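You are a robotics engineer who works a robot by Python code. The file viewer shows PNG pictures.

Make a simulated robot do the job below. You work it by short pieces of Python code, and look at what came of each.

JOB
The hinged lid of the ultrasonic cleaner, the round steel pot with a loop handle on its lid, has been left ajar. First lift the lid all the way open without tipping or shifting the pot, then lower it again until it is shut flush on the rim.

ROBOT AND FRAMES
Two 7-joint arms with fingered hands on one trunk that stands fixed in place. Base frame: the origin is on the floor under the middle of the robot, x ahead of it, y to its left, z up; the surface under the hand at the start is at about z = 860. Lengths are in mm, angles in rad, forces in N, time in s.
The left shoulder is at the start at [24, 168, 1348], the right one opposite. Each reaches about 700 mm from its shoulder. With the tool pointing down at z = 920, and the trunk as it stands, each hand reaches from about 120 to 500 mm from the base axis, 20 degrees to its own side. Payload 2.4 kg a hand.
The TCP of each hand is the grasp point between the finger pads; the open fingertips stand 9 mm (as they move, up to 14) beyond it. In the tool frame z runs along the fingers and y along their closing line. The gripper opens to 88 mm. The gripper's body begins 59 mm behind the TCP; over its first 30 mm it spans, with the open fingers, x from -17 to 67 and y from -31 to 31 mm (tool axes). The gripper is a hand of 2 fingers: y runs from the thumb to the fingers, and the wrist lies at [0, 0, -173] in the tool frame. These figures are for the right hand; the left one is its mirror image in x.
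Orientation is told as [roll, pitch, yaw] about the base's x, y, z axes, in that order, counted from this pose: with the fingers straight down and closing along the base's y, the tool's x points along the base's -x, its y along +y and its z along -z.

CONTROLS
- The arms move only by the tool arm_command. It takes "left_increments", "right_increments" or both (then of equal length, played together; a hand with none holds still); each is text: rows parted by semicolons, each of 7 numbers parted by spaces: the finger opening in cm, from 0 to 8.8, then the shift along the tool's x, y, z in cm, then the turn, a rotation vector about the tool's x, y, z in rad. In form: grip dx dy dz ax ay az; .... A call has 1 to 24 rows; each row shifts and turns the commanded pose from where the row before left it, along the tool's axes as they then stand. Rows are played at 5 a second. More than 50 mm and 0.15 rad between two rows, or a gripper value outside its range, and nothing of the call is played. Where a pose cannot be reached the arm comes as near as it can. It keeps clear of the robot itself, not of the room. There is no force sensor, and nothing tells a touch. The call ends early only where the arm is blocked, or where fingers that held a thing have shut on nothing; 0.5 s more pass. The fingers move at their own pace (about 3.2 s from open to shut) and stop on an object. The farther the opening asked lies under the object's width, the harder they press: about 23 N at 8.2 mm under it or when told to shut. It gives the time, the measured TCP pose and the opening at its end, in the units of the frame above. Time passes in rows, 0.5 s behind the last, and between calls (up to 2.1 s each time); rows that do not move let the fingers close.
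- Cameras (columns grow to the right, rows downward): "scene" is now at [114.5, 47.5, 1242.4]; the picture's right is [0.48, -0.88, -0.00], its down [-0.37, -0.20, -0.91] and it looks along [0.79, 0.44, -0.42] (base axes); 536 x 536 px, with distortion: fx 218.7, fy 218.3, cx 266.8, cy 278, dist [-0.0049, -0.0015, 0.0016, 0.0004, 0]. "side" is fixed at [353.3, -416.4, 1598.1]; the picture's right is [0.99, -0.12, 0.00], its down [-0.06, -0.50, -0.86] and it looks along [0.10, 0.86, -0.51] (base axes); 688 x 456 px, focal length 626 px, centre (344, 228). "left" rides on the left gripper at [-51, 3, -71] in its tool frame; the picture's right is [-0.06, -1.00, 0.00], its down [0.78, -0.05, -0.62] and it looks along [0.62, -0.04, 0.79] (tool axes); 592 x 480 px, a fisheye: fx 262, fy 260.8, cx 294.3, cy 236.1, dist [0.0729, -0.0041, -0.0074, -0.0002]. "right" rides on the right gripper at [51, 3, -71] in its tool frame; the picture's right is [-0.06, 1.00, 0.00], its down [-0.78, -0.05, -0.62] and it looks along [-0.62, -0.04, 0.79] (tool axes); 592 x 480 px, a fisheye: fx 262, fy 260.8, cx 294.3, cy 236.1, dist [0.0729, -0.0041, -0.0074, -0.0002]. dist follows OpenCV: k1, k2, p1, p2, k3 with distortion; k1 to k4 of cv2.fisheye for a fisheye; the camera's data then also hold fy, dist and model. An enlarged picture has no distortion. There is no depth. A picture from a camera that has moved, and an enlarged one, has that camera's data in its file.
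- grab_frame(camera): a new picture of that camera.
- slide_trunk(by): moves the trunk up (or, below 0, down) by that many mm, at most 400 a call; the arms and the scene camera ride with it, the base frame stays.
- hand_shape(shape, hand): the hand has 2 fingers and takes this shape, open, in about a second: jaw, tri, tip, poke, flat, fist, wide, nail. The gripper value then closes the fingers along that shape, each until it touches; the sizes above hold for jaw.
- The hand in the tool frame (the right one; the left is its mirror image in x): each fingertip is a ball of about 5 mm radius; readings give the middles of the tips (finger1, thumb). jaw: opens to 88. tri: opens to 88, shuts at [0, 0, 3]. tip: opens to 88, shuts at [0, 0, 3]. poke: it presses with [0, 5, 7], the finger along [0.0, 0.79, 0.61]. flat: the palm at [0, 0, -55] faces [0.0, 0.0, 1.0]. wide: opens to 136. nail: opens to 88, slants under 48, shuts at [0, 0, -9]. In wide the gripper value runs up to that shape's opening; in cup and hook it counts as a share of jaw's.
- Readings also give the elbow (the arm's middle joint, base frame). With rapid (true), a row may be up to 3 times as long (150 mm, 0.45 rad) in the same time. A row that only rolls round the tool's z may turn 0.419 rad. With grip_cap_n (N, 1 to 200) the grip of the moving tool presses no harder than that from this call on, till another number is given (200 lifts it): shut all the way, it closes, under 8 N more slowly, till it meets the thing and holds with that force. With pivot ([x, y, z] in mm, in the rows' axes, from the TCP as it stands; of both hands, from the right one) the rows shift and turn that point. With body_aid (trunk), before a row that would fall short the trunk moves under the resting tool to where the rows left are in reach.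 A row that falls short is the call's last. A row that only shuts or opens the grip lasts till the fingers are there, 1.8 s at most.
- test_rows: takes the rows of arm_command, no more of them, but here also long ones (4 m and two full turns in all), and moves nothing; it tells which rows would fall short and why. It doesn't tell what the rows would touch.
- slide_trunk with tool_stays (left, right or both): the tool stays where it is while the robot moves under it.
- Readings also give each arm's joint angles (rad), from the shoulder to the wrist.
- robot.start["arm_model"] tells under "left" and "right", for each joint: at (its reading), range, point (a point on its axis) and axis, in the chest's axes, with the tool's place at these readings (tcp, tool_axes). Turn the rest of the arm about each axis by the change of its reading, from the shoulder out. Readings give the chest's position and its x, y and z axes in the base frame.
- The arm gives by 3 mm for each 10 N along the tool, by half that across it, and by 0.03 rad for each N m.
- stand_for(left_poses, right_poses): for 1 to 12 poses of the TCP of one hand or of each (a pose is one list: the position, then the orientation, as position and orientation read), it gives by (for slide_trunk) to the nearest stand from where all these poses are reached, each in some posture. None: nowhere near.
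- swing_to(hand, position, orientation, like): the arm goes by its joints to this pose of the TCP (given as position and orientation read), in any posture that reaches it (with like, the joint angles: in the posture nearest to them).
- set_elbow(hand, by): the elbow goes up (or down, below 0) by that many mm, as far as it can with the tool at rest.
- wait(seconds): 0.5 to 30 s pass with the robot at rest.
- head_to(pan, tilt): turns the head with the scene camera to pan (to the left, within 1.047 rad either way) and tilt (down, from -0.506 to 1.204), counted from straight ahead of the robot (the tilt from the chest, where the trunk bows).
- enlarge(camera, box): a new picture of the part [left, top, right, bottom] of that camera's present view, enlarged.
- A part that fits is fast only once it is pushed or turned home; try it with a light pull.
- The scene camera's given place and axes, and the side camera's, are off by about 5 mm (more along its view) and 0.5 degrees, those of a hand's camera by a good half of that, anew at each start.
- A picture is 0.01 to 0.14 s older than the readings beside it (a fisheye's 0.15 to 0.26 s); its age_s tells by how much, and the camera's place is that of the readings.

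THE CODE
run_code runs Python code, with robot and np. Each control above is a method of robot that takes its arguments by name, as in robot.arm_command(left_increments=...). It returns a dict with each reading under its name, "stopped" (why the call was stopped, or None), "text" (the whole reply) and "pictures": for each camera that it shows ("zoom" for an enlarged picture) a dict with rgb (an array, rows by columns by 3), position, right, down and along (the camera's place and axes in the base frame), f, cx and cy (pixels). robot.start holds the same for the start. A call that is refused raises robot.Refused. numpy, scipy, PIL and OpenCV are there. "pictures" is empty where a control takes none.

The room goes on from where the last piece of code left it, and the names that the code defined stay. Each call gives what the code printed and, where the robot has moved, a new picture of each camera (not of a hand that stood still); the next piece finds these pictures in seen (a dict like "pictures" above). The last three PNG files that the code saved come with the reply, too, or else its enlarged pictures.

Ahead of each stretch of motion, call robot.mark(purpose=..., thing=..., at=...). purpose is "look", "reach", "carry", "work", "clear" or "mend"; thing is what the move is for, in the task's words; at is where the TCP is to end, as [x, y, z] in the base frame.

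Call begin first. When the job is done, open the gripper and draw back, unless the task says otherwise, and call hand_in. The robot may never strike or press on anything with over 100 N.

Request:
begin()

```text
The code runs in /workdir/runs/start0.
clock: 0.0
left_position: [310.3, 258.8, 1257.4]
left_orientation: [-0.003, 0.0, 0.0]
left_finger_gap: 87.6
left_shape: jaw
left_fingertips: [[0.0, 49.4, 3.1], [0.0, -50.7, 3.4]]
left_joint angles: [1.213, 1.196, -0.794, 2.094, -1.471, 2.007, -0.702]
left_elbow: [139.0, 409.2, 1325.5]
right_position: [412.4, -30.4, 1280.2]
right_orientation: [-0.002, 0.0, 0.0]
right_finger_gap: 87.9
right_shape: jaw
right_fingertips: [[0.2, 48.4, 3.9], [-0.4, -48.3, 3.0]]
right_joint angles: [1.546, 0.307, -1.11, 1.482, 1.484, -2.012, -0.426]
right_elbow: [290.8, -223.7, 1349.9]
trunk travel left (down, up): [-577.0, 273.0]
chest position: [8.1, 2.2, 1347.4]
chest axes: [[0.9998, 0.0002, -0.0176], [-0.0002, 1.0, -0.0011], [0.0176, 0.0011, 0.9998]]
head pan, tilt: [0.504, 0.431]
at 0 s; pictures: scene, right, left, side
```

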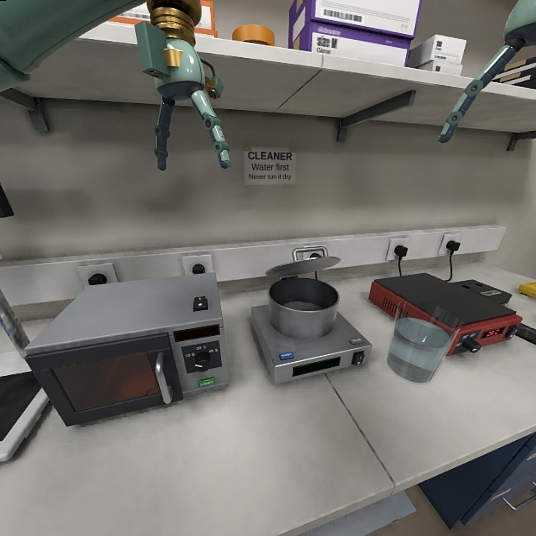

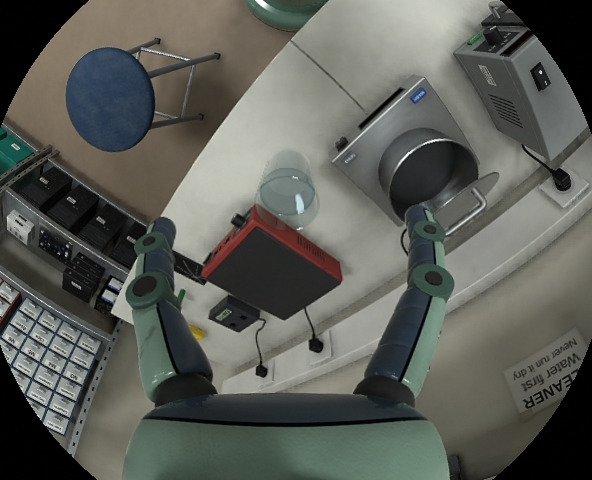

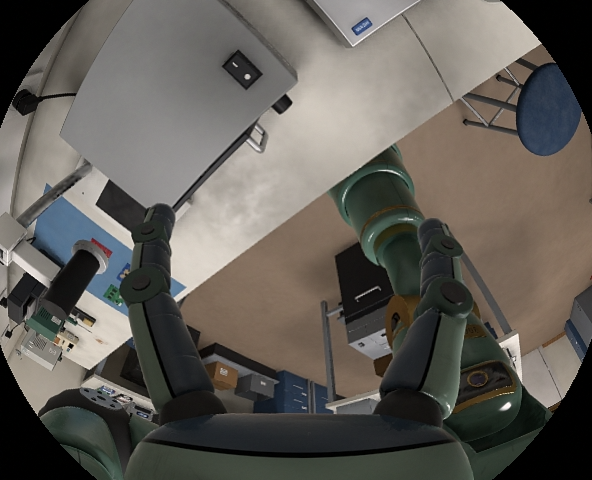

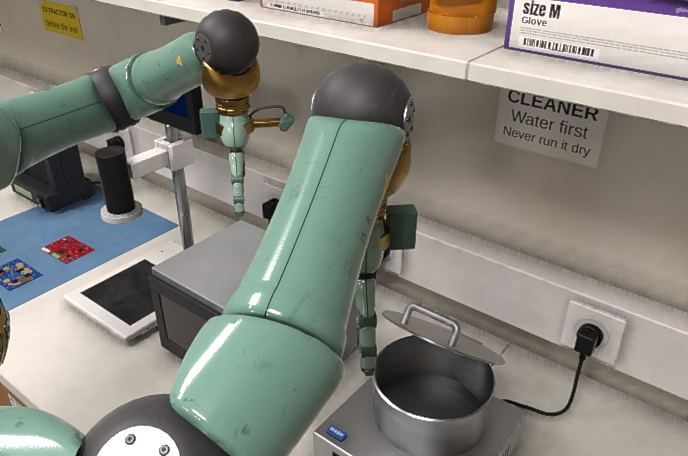

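```python
from PIL import Image
import pickle
print({k:v for k,v in robot.start.items() if k not in('pictures','text')})
P0=robot.start['pictures']
for k,p in P0.items():
    print(k,{a:b for a,b in p.items() if a!='rgb'})
Z={}
Z['scene']=robot.enlarge(camera='scene',box=[245,230,365,350])['pictures']['zoom']
Z['side']=robot.enlarge(camera='side',box=[360,290,526,456])['pictures']['zoom']
Z['right']=robot.enlarge(camera='right',box=[370,115,510,255])['pictures']['zoom']
for k,p in Z.items():
    print(k,p['rgb'].shape,{a:b for a,b in p.items() if a!='rgb'})
    Image.fromarray(p['rgb']).save(k+'_z.png')
```

```text
{'stopped': None, 'clock': 0.0, 'left_position': [310.3, 258.8, 1257.4], 'left_orientation': [-0.003, 0.0, 0.0], 'left_finger_gap': 87.6, 'left_shape': 'jaw', 'left_fingertips': [[0.0, 49.4, 3.1], [0.0, -50.7, 3.4]], 'left_joint angles': [1.213, 1.196, -0.794, 2.094, -1.471, 2.007, -0.702], 'left_elbow': [139.0, 409.2, 1325.5], 'right_position': [412.4, -30.4, 1280.2], 'right_orientation': [-0.002, 0.0, 0.0], 'right_finger_gap': 87.9, 'right_shape': 'jaw', 'right_fingertips': [[0.2, 48.4, 3.9], [-0.4, -48.3, 3.0]], 'right_joint angles': [1.546, 0.307, -1.11, 1.482, 1.484, -2.012, -0.426], 'right_elbow': [290.8, -223.7, 1349.9], 'trunk travel left (down, up)': [-577.0, 273.0], 'chest position': [8.1, 2.2, 1347.4], 'chest axes': [[0.9998, 0.0002, -0.0176], [-0.0002, 1.0, -0.0011], [0.0176, 0.0011, 0.9998]], 'head pan, tilt': [0.504, 0.431], 'arm_model': {'left': {'at': [1.21388, 1.19485, -0.79343, 2.09422, -1.47201, 2.008, -0.70232], 'range': [[-1.15192, 2.96706], [-0.40143, 2.56563], [-2.56563, 2.56563], [0.03491, 2.51327], [-2.86234, 2.86234], [-2.00713, 2.00713], [-3.00197, 3.00197]], 'point': [[15.6, 102.2, 0.5], [15.6, 166.3, 0.5], [43.5, 241.8, -9.7], [132.5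, 410.6, -21.8], [198.6, 373.9, 15.7], [296.5, 256.4, 89.4], [297.6, 256.5, 34.4]], 'axis': [[0.0, -1.0, -0.0011], [0.3464, -0.0011, 0.9381], [-0.3444, -0.9303, 0.1261], [0.3652, -0.2565, -0.8949], [-0.5769, 0.692, -0.4339], [0.763, 0.6462, 0.016], [-0.0197, -0.0014, 0.9998]], 'slides': [False, False, False, False, False, False, False], 'tcp': [300.0, 256.7, -83.7], 'tool_axes': [[-0.9998, -0.0002, -0.0197], [-0.0002, 1.0, 0.0014], [0.0197, 0.0014, -0.9998]]}, 'right': {'at': [1.54619, 0.30805, -1.11003, 1.48161, 1.48423, -2.01306, -0.42638], 'range': [[-1.15192, 2.96706], [-0.40143, 2.56563], [-2.56563, 2.56563], [0.03491, 2.51327], [-2.86234, 2.86234], [-2.00713, 2.00713], [-3.00197, 3.00197]], 'point': [[15.6, -105.3, 0.2], [15.6, -169.4, 0.2], [92.9, -193.9, -1.5], [280.9, -227.9, 6.7], [335.4, -172.6, 39.9], [397.3, -32.9, 113.9], [398.4, -32.9, 58.9]], 'axis': [[0.0, -1.0, -0.0011], [-0.0213, 0.0011, -0.9998], [0.9527, -0.3031, -0.0206], [-0.1157, -0.4248, 0.8979], [0.3647, 0.8227, 0.4362], [0.9105, -0.4132, 0.0181], [0.0202, 0.0009, -0.9998]], 'slides': [False, False, False, False, False, False, False], 'tcp': [400.8, -32.8, -59.2], 'tool_axes': [[-0.9998, -0.0004, -0.0202], [-0.0004, 1.0, 0.0009], [0.0202, 0.0009, -0.9998]]}}}
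scene {'position': array([ 114.5,   47.5, 1242.4]), 'right': array([ 4.833e-01, -8.754e-01, -6.000e-04]), 'down': array([-0.3684, -0.2028, -0.9073]), 'along': array([ 0.7942,  0.4387, -0.4205]), 'f': 218.7, 'cx': 266.8, 'cy': 278.0, 'fy': 218.3, 'dist': array([-0.0049, -0.0015,  0.0016,  0.0004,  0.    ]), 'model': 'radial', 'age_s': 0.097}
right {'position': array([ 361.3,  -26.3, 1351.5]), 'right': array([ 0.062 ,  0.9981, -0.0015]), 'down': array([ 0.7845, -0.0477,  0.6183]), 'along': array([ 0.6171, -0.0395, -0.7859]), 'f': 262.0, 'cx': 294.3, 'cy': 236.1, 'fy': 260.8, 'dist': array([ 0.0729, -0.0041, -0.0074, -0.0002]), 'model': 'fisheye', 'age_s': 0.179}
left {'position': array([ 361.9,  262.8, 1327.6]), 'right': array([ 0.0614, -0.9982,  0.0015]), 'down': array([-0.7844, -0.0473,  0.6184]), 'along': array([-0.6172, -0.0391, -0.7859]), 'f': 262.0, 'cx': 294.3, 'cy': 236.1, 'fy': 260.8, 'dist': array([ 0.0729, -0.0041, -0.0074, -0.0002]), 'model': 'fisheye', 'age_s': 0.198}
side {'position': array([ 353.3, -416.4, 1598.1]), 'right': array([ 0.9929, -0.1186,  0.    ]), 'down': array([-0.0601, -0.5033, -0.862 ]), 'along': array([ 0.1022,  0.8559, -0.5069]), 'f': 626.4, 'cx': 344.0, 'cy': 228.0, 'age_s': 0.086}
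scene (536, 536, 3) {'position': array([ 114.5,   47.5, 1242.4]), 'right': array([ 4.833e-01, -8.754e-01, -6.000e-04]), 'down': array([-0.3684, -0.2028, -0.9073]), 'along': array([ 0.7942,  0.4387, -0.4205]), 'f': 974.1, 'cx': 97.4, 'cy': 214.9, 'age_s': 0.097}
side (456, 688, 3) {'position': array([ 353.3, -416.4, 1598.1]), 'right': array([ 0.9929, -0.1186,  0.    ]), 'down': array([-0.0601, -0.5033, -0.862 ]), 'along': array([ 0.1022,  0.8559, -0.5069]), 'f': 1720.8, 'cx': 72.0, 'cy': -170.3, 'age_s': 0.086}
right (592, 592, 3) {'position': array([ 361.3,  -26.3, 1351.5]), 'right': array([ 0.062 ,  0.9981, -0.0015]), 'down': array([ 0.7845, -0.0477,  0.6183]), 'along': array([ 0.6171, -0.0395, -0.7859]), 'f': 741.7, 'cx': -219.4, 'cy': 491.6, 'age_s': 0.179}
at 0 s; pictures: scene_z.png, side_z.png, right_z.png
```

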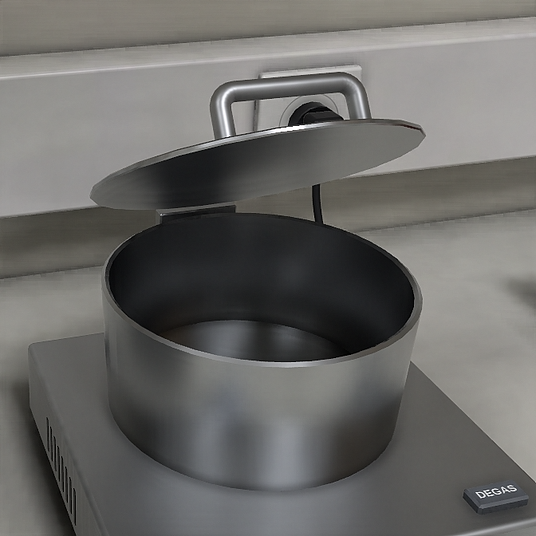

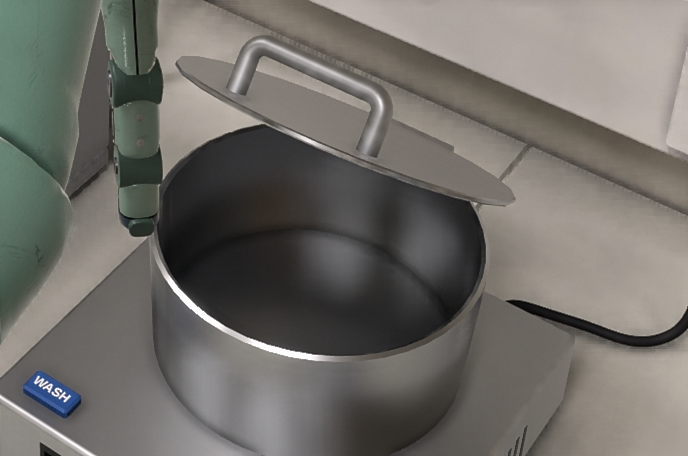

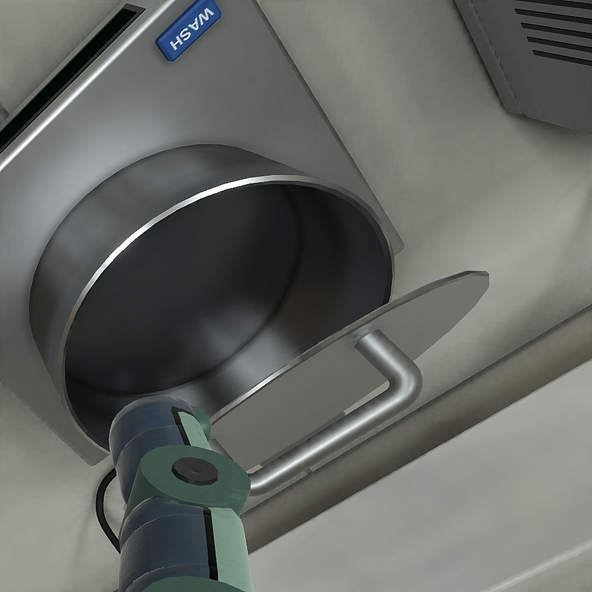

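```python
import cv2
def ray(p,u,v):
    m=p.get('model')
    if m=='fisheye':
        K=np.array([[p['f'],0,p['cx']],[0,p['fy'],p['cy']],[0,0,1.]])
        x,y=cv2.fisheye.undistortPoints(np.array([[[u,v]]],float),K,np.array(p['dist'],float))[0,0]
    elif m=='radial':
        K=np.array([[p['f'],0,p['cx']],[0,p['fy'],p['cy']],[0,0,1.]])
        x,y=cv2.undistortPoints(np.array([[[u,v]]],float),K,np.array(p['dist'],float))[0,0]
    else:
        x=(u-p['cx'])/p['f'];y=(v-p['cy'])/p['f']
    d=x*np.array(p['right'])+y*np.array(p['down'])+np.array(p['along'])
    return np.array(p['position'],float),d/np.linalg.norm(d)
def proj(p,X):
    X=np.atleast_2d(np.array(X,float))-p['position']
    c=np.stack([X@p['right'],X@p['down'],X@p['along']],1)
    m=p.get('model')
    if m=='fisheye':
        K=np.array([[p['f'],0,p['cx']],[0,p['fy'],p['cy']],[0,0,1.]])
        return cv2.fisheye.projectPoints(c[None],np.zeros(3),np.zeros(3),K,np.array(p['dist'],float))[0][0]
    if m=='radial':
        K=np.array([[p['f'],0,p['cx']],[0,p['fy'],p['cy']],[0,0,1.]])
        return cv2.projectPoints(c,np.zeros(3),np.zeros(3),K,np.array(p['dist'],float))[0][:,0]
    return np.stack([c[:,0]/c[:,2]*p['f']+p['cx'],c[:,1]/c[:,2]*p['f']+p['cy']],1)
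def tri(obs):
    A=np.zeros((3,3));b=np.zeros(3);rs=[]
    for p,u,v in obs:
        o,d=ray(p,u,v);M=np.eye(3)-np.outer(d,d);A+=M;b+=M@o;rs.append((o,M))
    X=np.linalg.solve(A,b)
    return X.round(1),[round(float(np.linalg.norm(M@(X-o))),1) for o,M in rs]
def onz(p,u,v,z):
    o,d=ray(p,u,v);return o+d*(z-o[2])/d[2]
print('handle L corner',tri([(Z['scene'],222,94),(Z['side'],255,45),(Z['right'],410,385)]))
print('handle R corner',tri([(Z['scene'],352,83),(Z['side'],381,94)]))
print('L foot',tri([(Z['side'],237,90),(Z['right'],368,341)]))
print('WASH',tri([(Z['side'],53,389),(Z['right'],190,30),(P0['scene'],287,356)]))
Z['scene2']=robot.enlarge(camera='scene',box=[258,235,348,325])['pictures']['zoom']
Z['side2']=robot.enlarge(camera='side',box=[365,295,515,395])['pictures']['zoom']
Z['right2']=robot.enlarge(camera='right',box=[410,155,510,255])['pictures']['zoom']
for k in ['scene2','side2','right2']:
    p=Z[k]
    print(k,p['rgb'].shape)
    im=Image.fromarray(p['rgb']);im.resize((im.width*2,im.height*2),Image.LANCZOS).save(k+'_z.png')
```

```text
handle L corner (array([ 514.5,  203.1, 1107.2]), [1.3, 2.9, 3.1])
handle R corner (array([ 559.7,  158.4, 1108.5]), [3.4, 3.4])
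L foot (array([ 499.8,  181.6, 1102.1]), [0.0, 0.0])
WASH (array([416.5, 170.2, 928. ]), [3.7, 3.9, 2.8])
scene2 (536, 536, 3)
side2 (456, 688, 3)
right2 (592, 592, 3)
at 0 s; pictures: scene2_z.png, side2_z.png, right2_z.png
```

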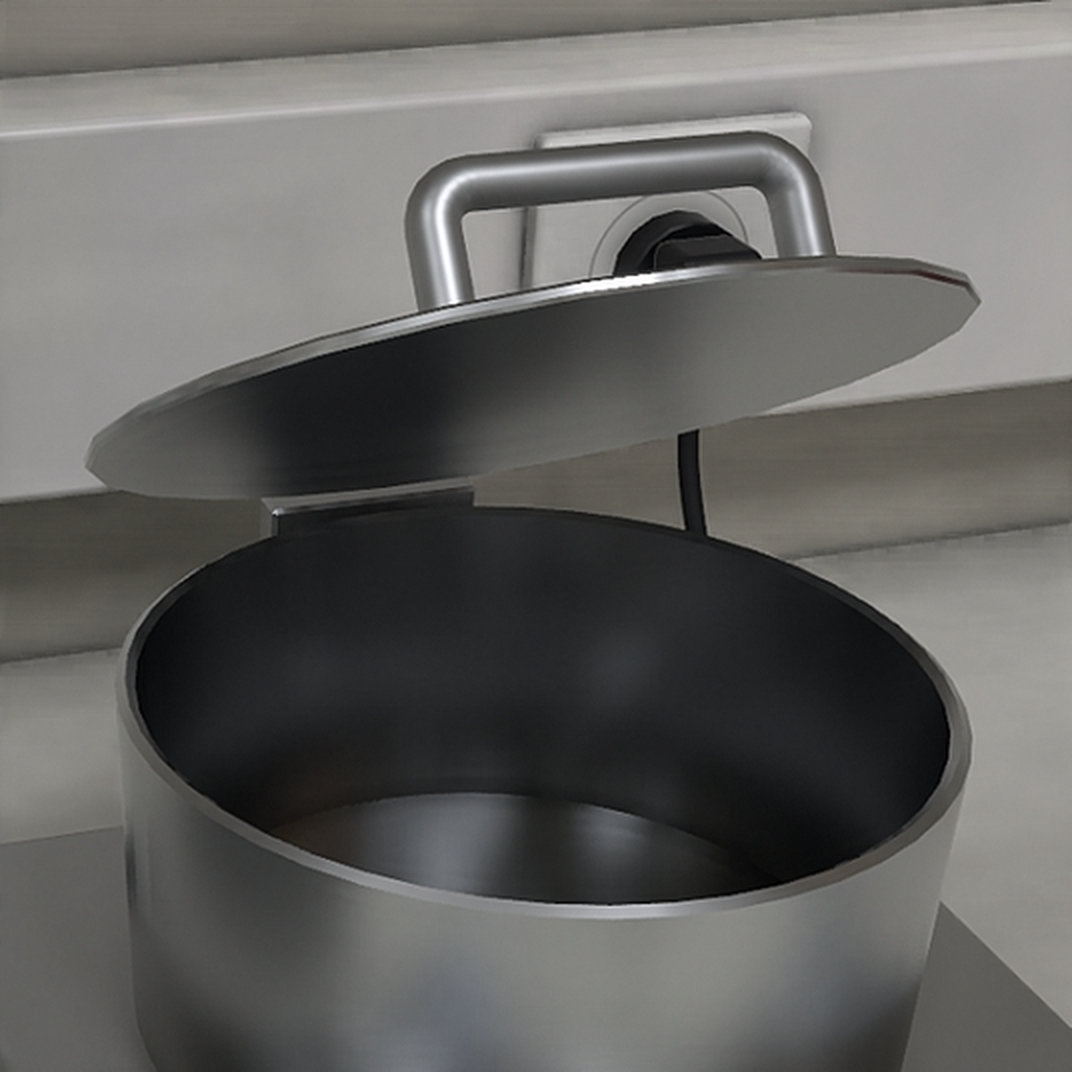

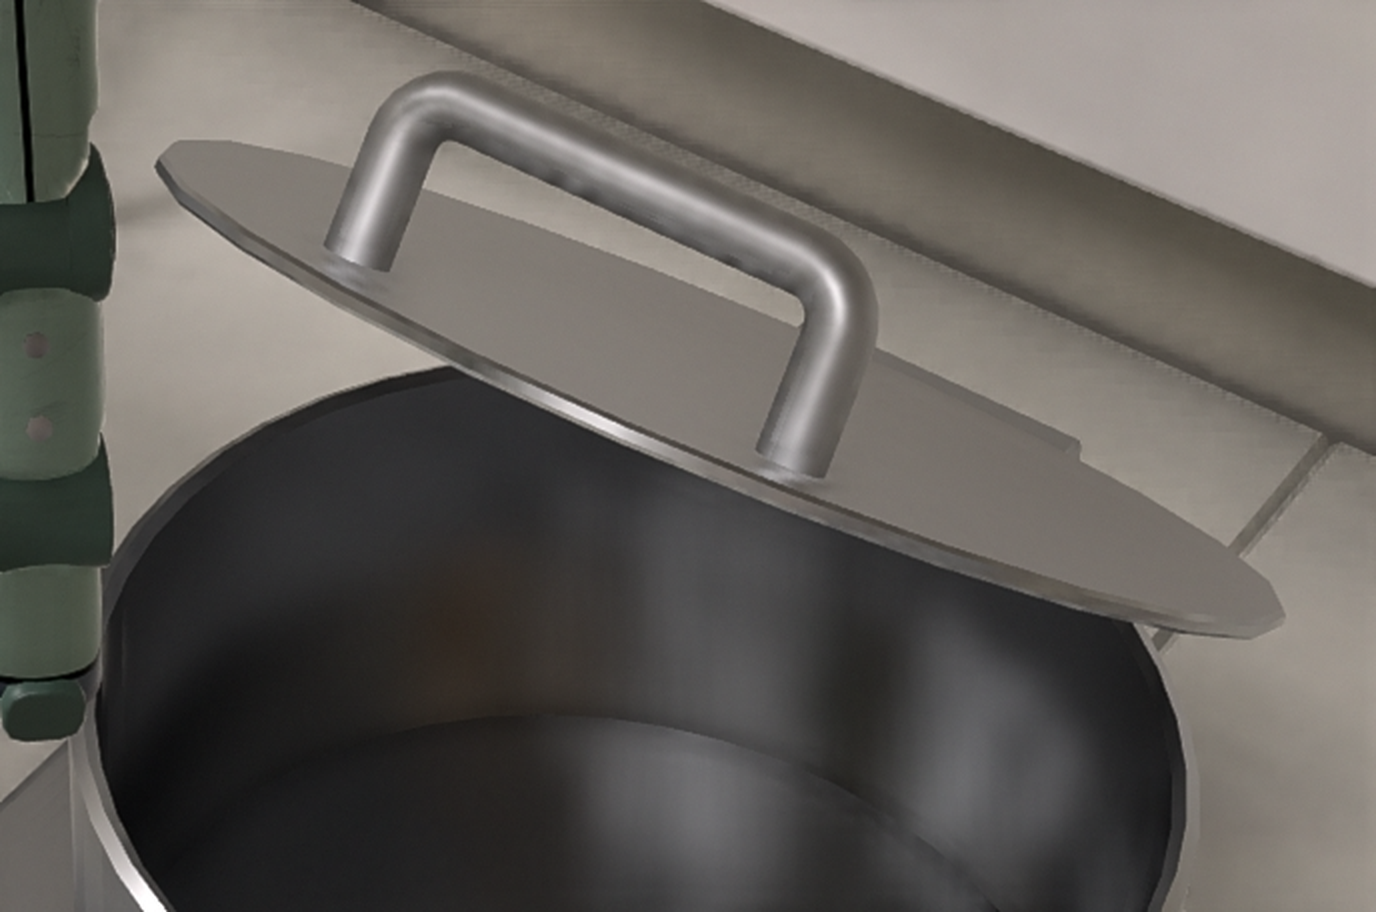

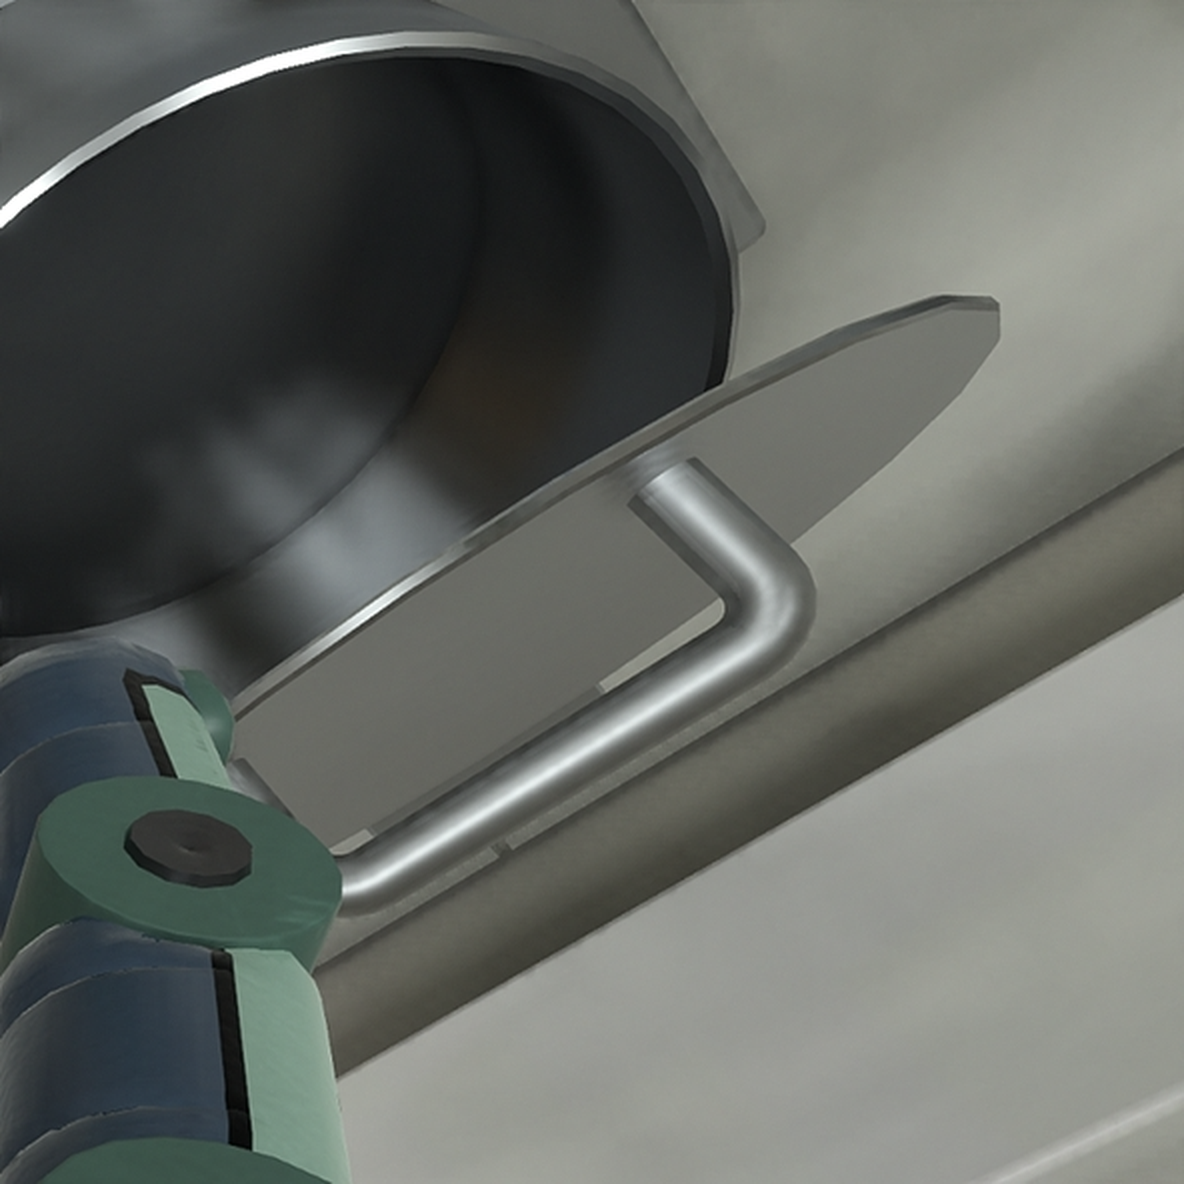

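```python
from scipy.optimize import least_squares
from scipy.spatial.transform import Rotation as Rot
def h(l): return (np.array(l,float)+.5)/2-.5
obs=[]
obs+=[('scene2','rim',h([(117,690),(180,578),(272,537),(480,506),(600,514),(700,536),(800,574),(900,636),(960,700),(972,750),(620,919),(450,906),(300,866)]))]
obs+=[('side','rim',np.array([(200,317),(250,346),(320,361),(400,352),(486,265),(478,215),(260,124),(200,145),(165,178)],float))]
obs+=[('right','rim',np.array([(57,360),(70,315),(110,258),(170,208),(230,181),(280,175),(330,185),(375,215),(394,260),(390,300),(70,415),(100,450)],float))]
obs+=[('scene2','lidb',h([(86,466),(110,487),(180,498),(260,498),(400,487),(500,472),(650,440),(770,410),(880,372),(958,332),(980,300)]))]
obs+=[('scene2','lidt',h([(92,438),(140,405),(220,368),(320,338),(420,312),(550,285),(700,264),(830,255),(910,259),(965,273)]))]
obs+=[('side2','lidt',h([(178,141),(240,142),(350,166),(430,190),(600,247),(800,326),(1080,460),(1180,520),(1268,580),(1283,615)]))]
obs+=[('side2','lidb',h([(157,168),(185,208),(260,262),(350,316),(460,372),(600,440),(800,520),(1000,588),(1130,622),(1245,639)]))]
obs+=[('right2','lidt',h([(999,335),(960,395),(895,458),(795,540),(720,600),(605,680)]))]
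obs+=[('right2','lidb',h([(995,297),(945,295),(860,320),(730,378),(600,448),(450,545),(330,630),(235,700)]))]
obs+=[('scene2','legL',h([(444,300),(437,240)])),('scene2','bar',h([(500,181),(600,171),(720,160)])),('scene2','legR',h([(800,215),(808,252)]))]
obs+=[('side2','legL',h([(357,258),(388,185)])),('side2','bar',h([(520,135),(650,194),(770,248)])),('side2','legR',h([(835,345),(792,465)]))]
obs+=[('right2','legL',h([(665,478),(735,555)])),('right2','bar',h([(700,675),(550,768),(400,865)]))]
names=['cx','cy','zr','R','psi','dh','zh','th','Rl','tl','hx','hh','hw','gap']
x0=np.array([510,160,1010,78,0.8,83,3,0.75,78,3,-40,28,34,0.])
def frame(m):
    a=np.array([np.cos(m['psi']),np.sin(m['psi']),0]);b=np.array([-a[1],a[0],0]);return np.array([m['cx'],m['cy'],m['zr']]),a,b,np.array([0,0,1.])
def lidpts(m,L,th):
    C,a,b,z=frame(m);L=np.atleast_2d(L)
    u=L[:,0]-m['dh'];w=L[:,2]-m['zh']
    u2=u*np.cos(th)+w*np.sin(th)+m['dh'];w2=-u*np.sin(th)+w*np.cos(th)+m['zh']
    return C+np.outer(u2,a)+np.outer(L[:,1],b)+np.outer(w2,z)
def curve(m,k,th=None):
    th=m['th'] if th is None else th
    t=np.linspace(0,2*np.pi,181);s=np.linspace(0,1,5);o=np.ones(5)
    if k=='rim': return lidpts(m,np.stack([m['R']*np.cos(t),m['R']*np.sin(t),0*t],1),0)
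    if k=='lidb': L=np.stack([m['Rl']*np.cos(t),m['Rl']*np.sin(t),0*t+m['gap']],1)
    if k=='lidt': L=np.stack([m['Rl']*np.cos(t),m['Rl']*np.sin(t),0*t+m['tl']+m['gap']],1)
    if k=='legL': L=np.stack([o*m['hx'],o*m['hw'],s*m['hh']],1)
    if k=='legR': L=np.stack([o*m['hx'],-o*m['hw'],s*m['hh']],1)
    if k=='bar': L=np.stack([o*m['hx'],(2*s-1)*m['hw'],o*m['hh']],1)
    return lidpts(m,L,th)
def adj(p,c):
    q=dict(p);R=Rot.from_rotvec(c[3:]).as_matrix()
    q['position']=p['position']+c[:3]
    for k in('right','down','along'):q[k]=R@p[k]
    return q
def cdist(pts,cv):
    A=cv[:-1];D=cv[1:]-A;out=[]
    for p in pts:
        t=np.clip(((p-A)*D).sum(1)/((D*D).sum(1)+1e-12),0,1);e=p-A-t[:,None]*D;d=np.linalg.norm(e,axis=1);i=d.argmin()
        out.append(d[i]*np.sign(D[i,0]*e[i,1]-D[i,1]*e[i,0]))
    return np.array(out)
cams=['scene','side','right']
def res(x):
    m=dict(zip(names,x));c={k:x[len(names)+6*i:len(names)+6*i+6] for i,k in enumerate(cams)}
    r=[]
    for pk,k,pts in obs:
        p=adj(Z[pk],c[pk.rstrip('2')]);r+=list(cdist(pts,proj(p,curve(m,k)))/1.0)
    for k in cams:
        s=.55 if k=='right' else 1
        r+=list(c[k][:3]/(4*s))+list(c[k][3:]/(0.006*s))
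    r+=[m['gap']/.3]
    return np.array(r)
sol=least_squares(res,np.r_[x0,np.zeros(18)],x_scale='jac',loss='soft_l1')
M=dict(zip(names,sol.x));sd=np.sqrt(np.diag(np.linalg.inv(sol.jac.T@sol.jac)))
for n,v,s in zip(names,sol.x,sd):print(n,round(v,3),round(s,3))
CC={k:sol.x[len(names)+6*i:len(names)+6*i+6] for i,k in enumerate(cams)}
print(CC,np.sqrt(np.mean(sol.fun**2)))
def overlay(p,m,fn,th=None,extra=()):
    im=np.ascontiguousarray(p['rgb']).copy();im=cv2.resize(im,None,fx=2,fy=2,interpolation=cv2.INTER_CUBIC)
    for X in [curve(m,k,th) for k in['rim','lidb','lidt','legL','legR','bar']]+list(extra):
        cv2.polylines(im,[((proj(p,X)*2+.5)*16).astype(np.int32)],False,(255,0,0),1,cv2.LINE_AA,4)
    Image.fromarray(im).save(fn)
for k in cams: overlay(adj(Z[k],CC[k]),M,k+'_o.png')
```

```text
cx 551.129 3.35
cy 191.53 3.403
zr 991.94 4.332
R 82.635 0.789
psi 0.782 0.004
dh 94.043 1.205
zh 3.072 0.987
th 0.614 0.003
Rl 85.788 0.8
tl 2.465 0.271
hx -54.381 0.797
hh 28.416 0.44
hw 34.714 0.341
gap -0.0 0.3
{'scene': array([ 4.48648527e-01,  2.39574577e-02, -3.78788396e+00, -4.20675314e-03,
       -1.30965634e-03,  2.17202540e-03]), 'side': array([ 1.58147036e+00,  1.21883548e+00,  1.07837932e+00, -9.30913702e-03,
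        1.40541923e-03, -3.56017155e-03]), 'right': array([-6.01081568e-01, -3.64795294e-01,  5.31815355e-01, -2.45365974e-03,
        7.66940144e-03, -5.25540419e-05])} 0.8785229894022653
at 0 s; pictures: scene_o.png, side_o.png, right_o.png
```

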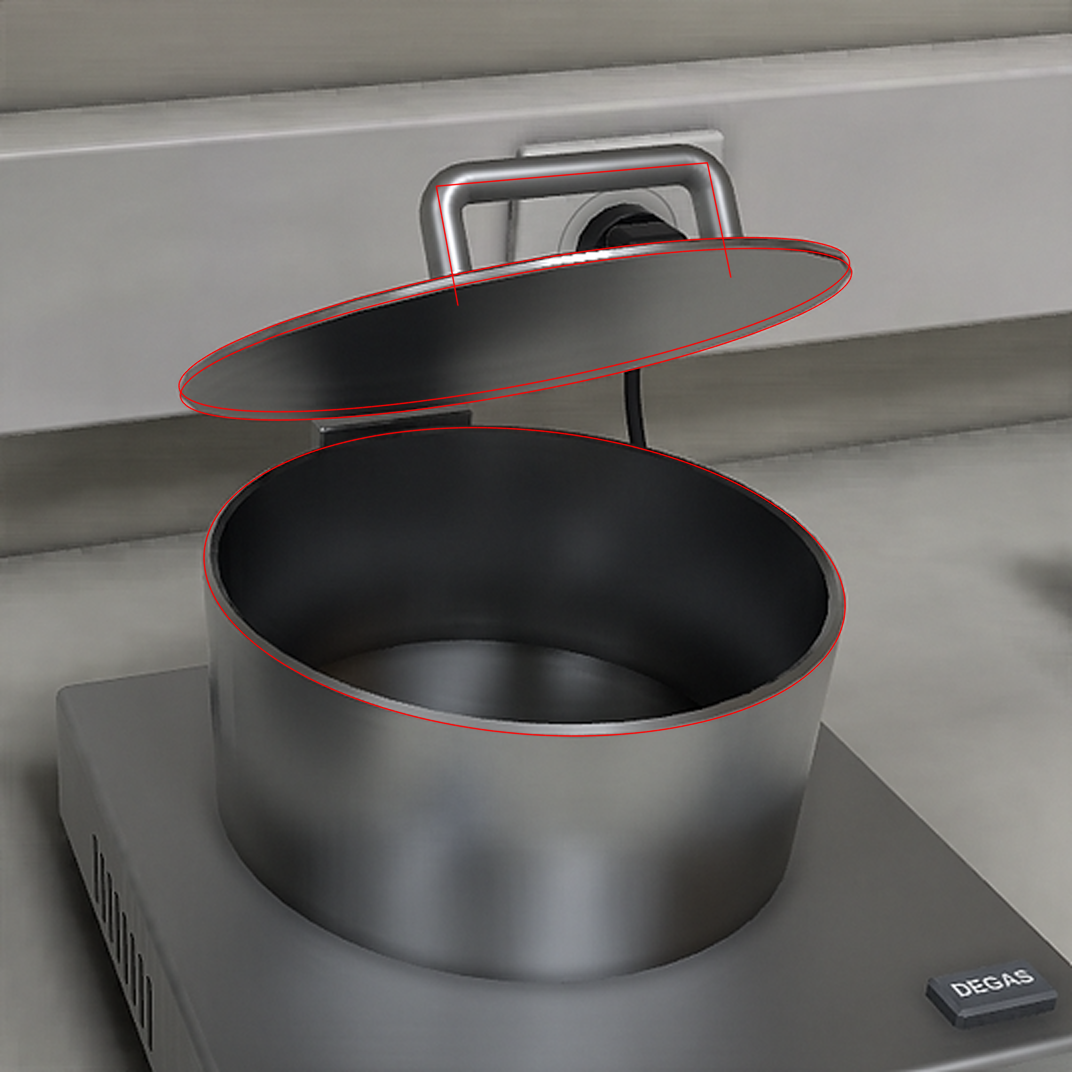

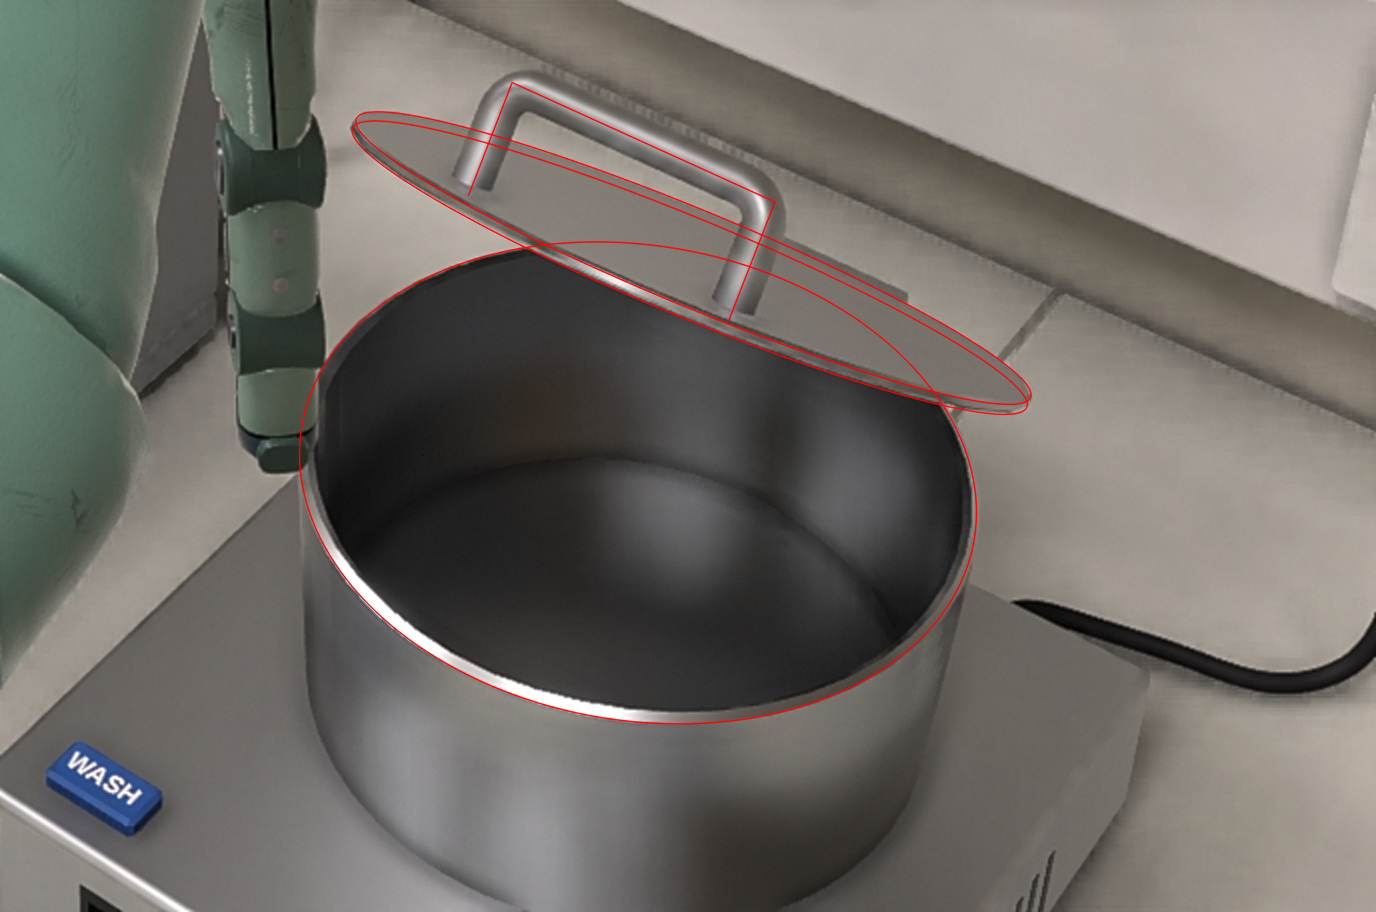

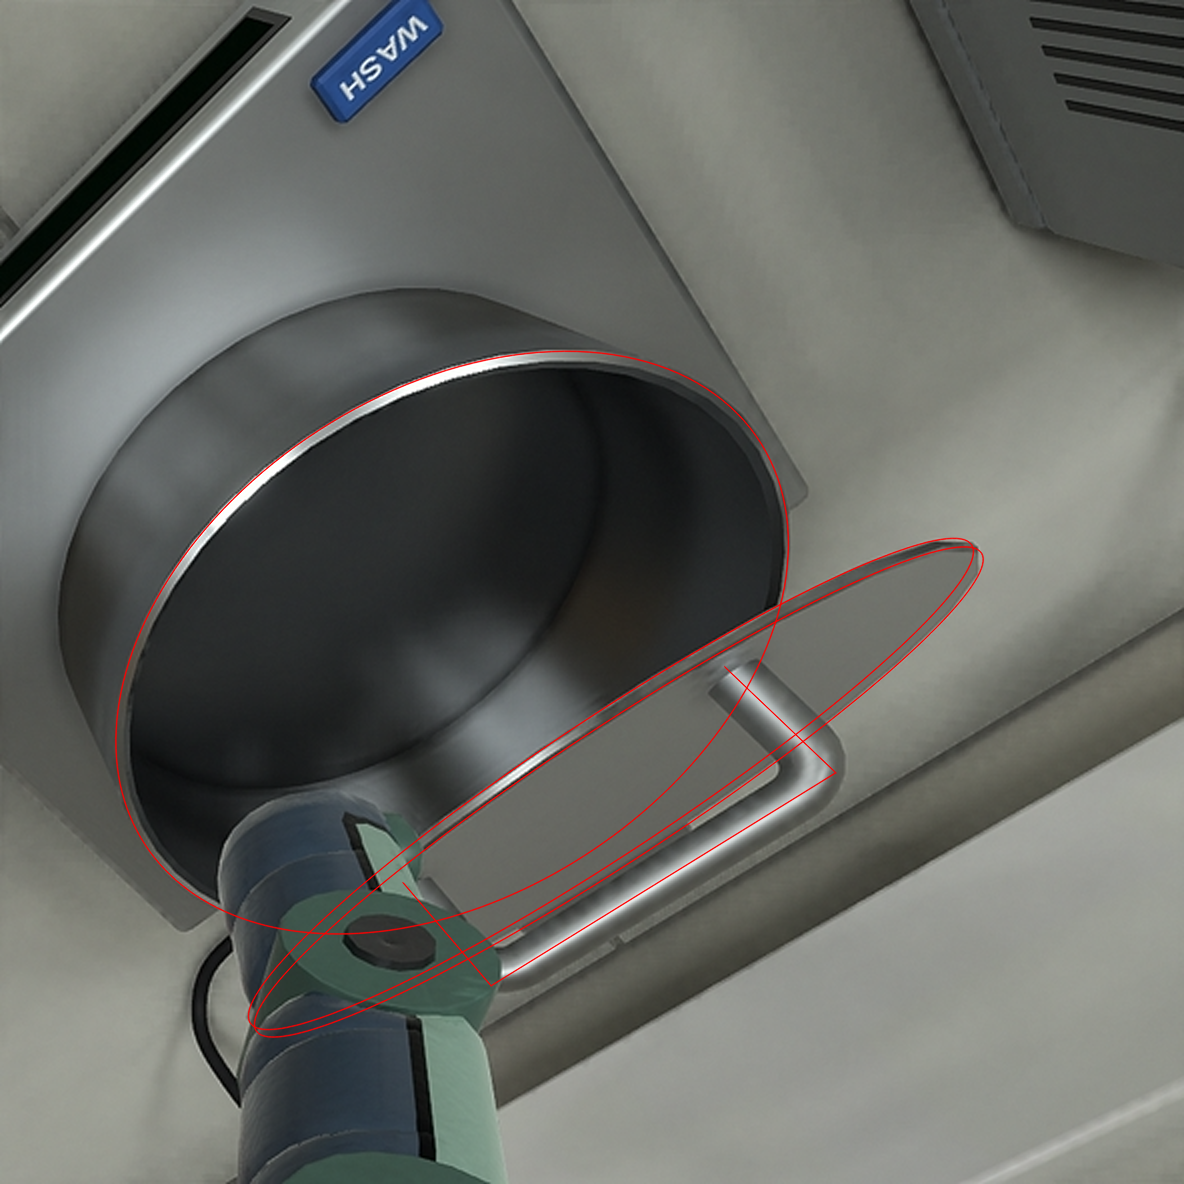

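```python
C,A,B,UP=frame(M)
def loc(X): X=np.array(X,float)-C;return np.array([X@A,X@B,X[2]+C[2]]).round(1)
S={k:adj(P0[k],CC[k]) for k in cams};S['left']=P0['left']
def T(n,o):
    X,e=tri([(S[k],u,v) for k,u,v in o]);print(n,X,e,'ab z',loc(X))
T('oven switch',[('scene',200,302),('right',541,76),('left',243,69)])
T('oven top front right',[('scene',222,317),('left',297,76)])
T('oven top back left',[('scene',86,286),('left',60,135),('side',243,221)])
T('plug behind',[('scene',315,258),('right',563,181),('side',590,338)])
T('sign',[('scene',270,167),('right',548,374),('side',551,118)])
T('shelf seam front',[('scene',323,56),('side',468,64)])
T('shelf seam front low',[('scene',322,68),('side',467,79)])
T('glass',[('scene',425,318),('right',288,200)])
print('shoulder',loc([24,168,1348]),loc([24,-168,1348]),'hands',loc(robot.start['left_position']),loc(robot.start['right_position']))
R0=np.diag([-1.,1,-1])
def R_of(o): return Rot.from_euler('xyz',o).as_matrix()@R0
def o_of(R): return Rot.from_matrix(R@R0.T).as_euler('xyz')
def mkR(z,y):
    z=np.array(z,float);z/=np.linalg.norm(z);y=np.array(y,float);y=y-z*(y@z);y/=np.linalg.norm(y);return np.stack([np.cross(y,z),y,z],1)
for z in (1140,1020,800,500):
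  for x in (520,560,600,650,700):
    try:
        r=robot.stand_for(left_poses=[[x,250,z,0,0,0]]);print(x,z,r['text'][:150].replace('\n',' '))
    except robot.Refused as e: print(e)
```

```text
oven switch [ 348.3  312.6 1035.6] [1.5, 1.6, 1.6] ab z [ -58.5  228.9 1035.6]
oven top front right [ 342.   257.9 1027.5] [0.5, 0.5] ab z [-101.5  194.5 1027.5]
oven top back left [ 289.8  584.2 1026.1] [0.7, 3.6, 3.9] ab z [  91.4  462.7 1026.1]
plug behind [ 545.   145.1 1145.7] [61.4, 135.2, 157.2] ab z [ -37.1  -28.6 1145.7]
sign [ 756.9  392.8 1266.4] [0.7, 5.4, 5.8] ab z [ 287.8   -2.3 1266.4]
shelf seam front [ 556.5  192.9 1414.3] [1.0, 1.0] ab z [   4.8   -2.8 1414.3]
shelf seam front low [ 556.7  192.7 1399.2] [0.5, 0.5] ab z [   4.8   -3.1 1399.2]
glass [564.8 -50.2 994.7] [0.6, 0.6] ab z [-160.7 -181.1  994.7]
shoulder [-390.5  354.9 1348. ] [-627.3  116.6 1348. ] hands [-123.4  217.5 1257.4] [-254.8  -59.6 1280.2]
520 1140 by: None
560 1140 by: None
600 1140 by: None
650 1140 by: None
700 1140 by: None
520 1020 by: -200.0
560 1020 by: None
600 1020 by: None
650 1020 by: None
700 1020 by: None
520 800 by: -500.0
560 800 by: -500.0
600 800 by: None
650 800 by: None
700 800 by: None
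520 500 by: -500.0
560 500 by: None
600 500 by: None
650 500 by: None
700 500 by: None
at 0 s; pictures: scene, side
```

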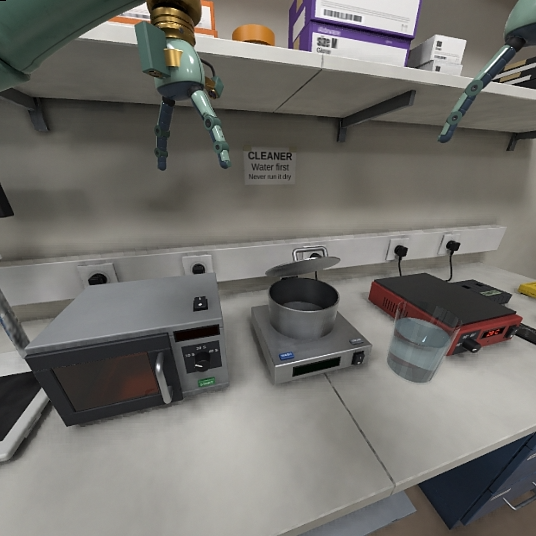

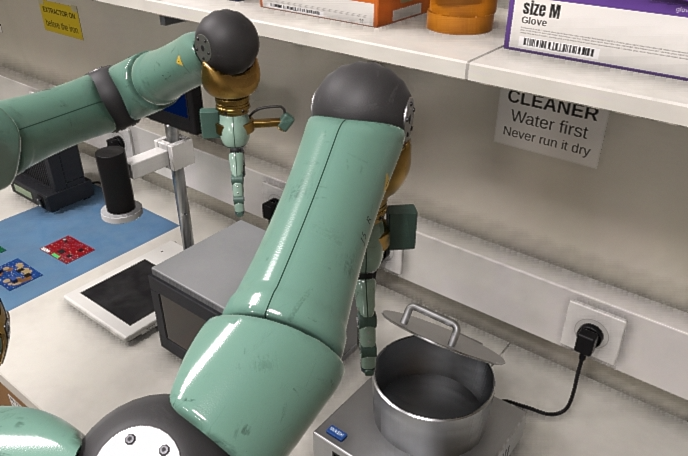

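```python
Rh=mkR([1,0,0],[0,1,0])
for z in (1400,1300,1250,1200,1150,1100,1000,900):
    lo,hi=600,850;best=None
    for i in range(7):
        x=(lo+hi)/2
        r=robot.stand_for(left_poses=[[x,200,z,*map(float,o_of(mkR([1,0,-0.05],[0,1,0])))]])
        if r['by'] is None: hi=x
        else: lo=x;best=r['by']
    print(z,lo,best)
Z['hand']=robot.enlarge(camera='scene',box=[105,10,275,180])['pictures']['zoom']
Z['hand2']=robot.enlarge(camera='side',box=[100,5,430,225])['pictures']['zoom']
Z['hand3']=robot.enlarge(camera='scene',box=[145,85,235,175])['pictures']['zoom']
for k in ['hand','hand2','hand3']:
    im=Image.fromarray(Z[k]['rgb']);im.resize((im.width*2,im.height*2),Image.LANCZOS).save(k+'_z.png')
```

```text
1400 687.890625 0.0
1300 693.75 -100.0
1250 695.703125 -100.0
1200 701.5625 -200.0
1150 707.421875 -300.0
1100 715.234375 -300.0
1000 734.765625 -400.0
900 758.203125 -500.0
at 0 s; pictures: scene, side, hand_z.png, hand2_z.png, hand3_z.png
```

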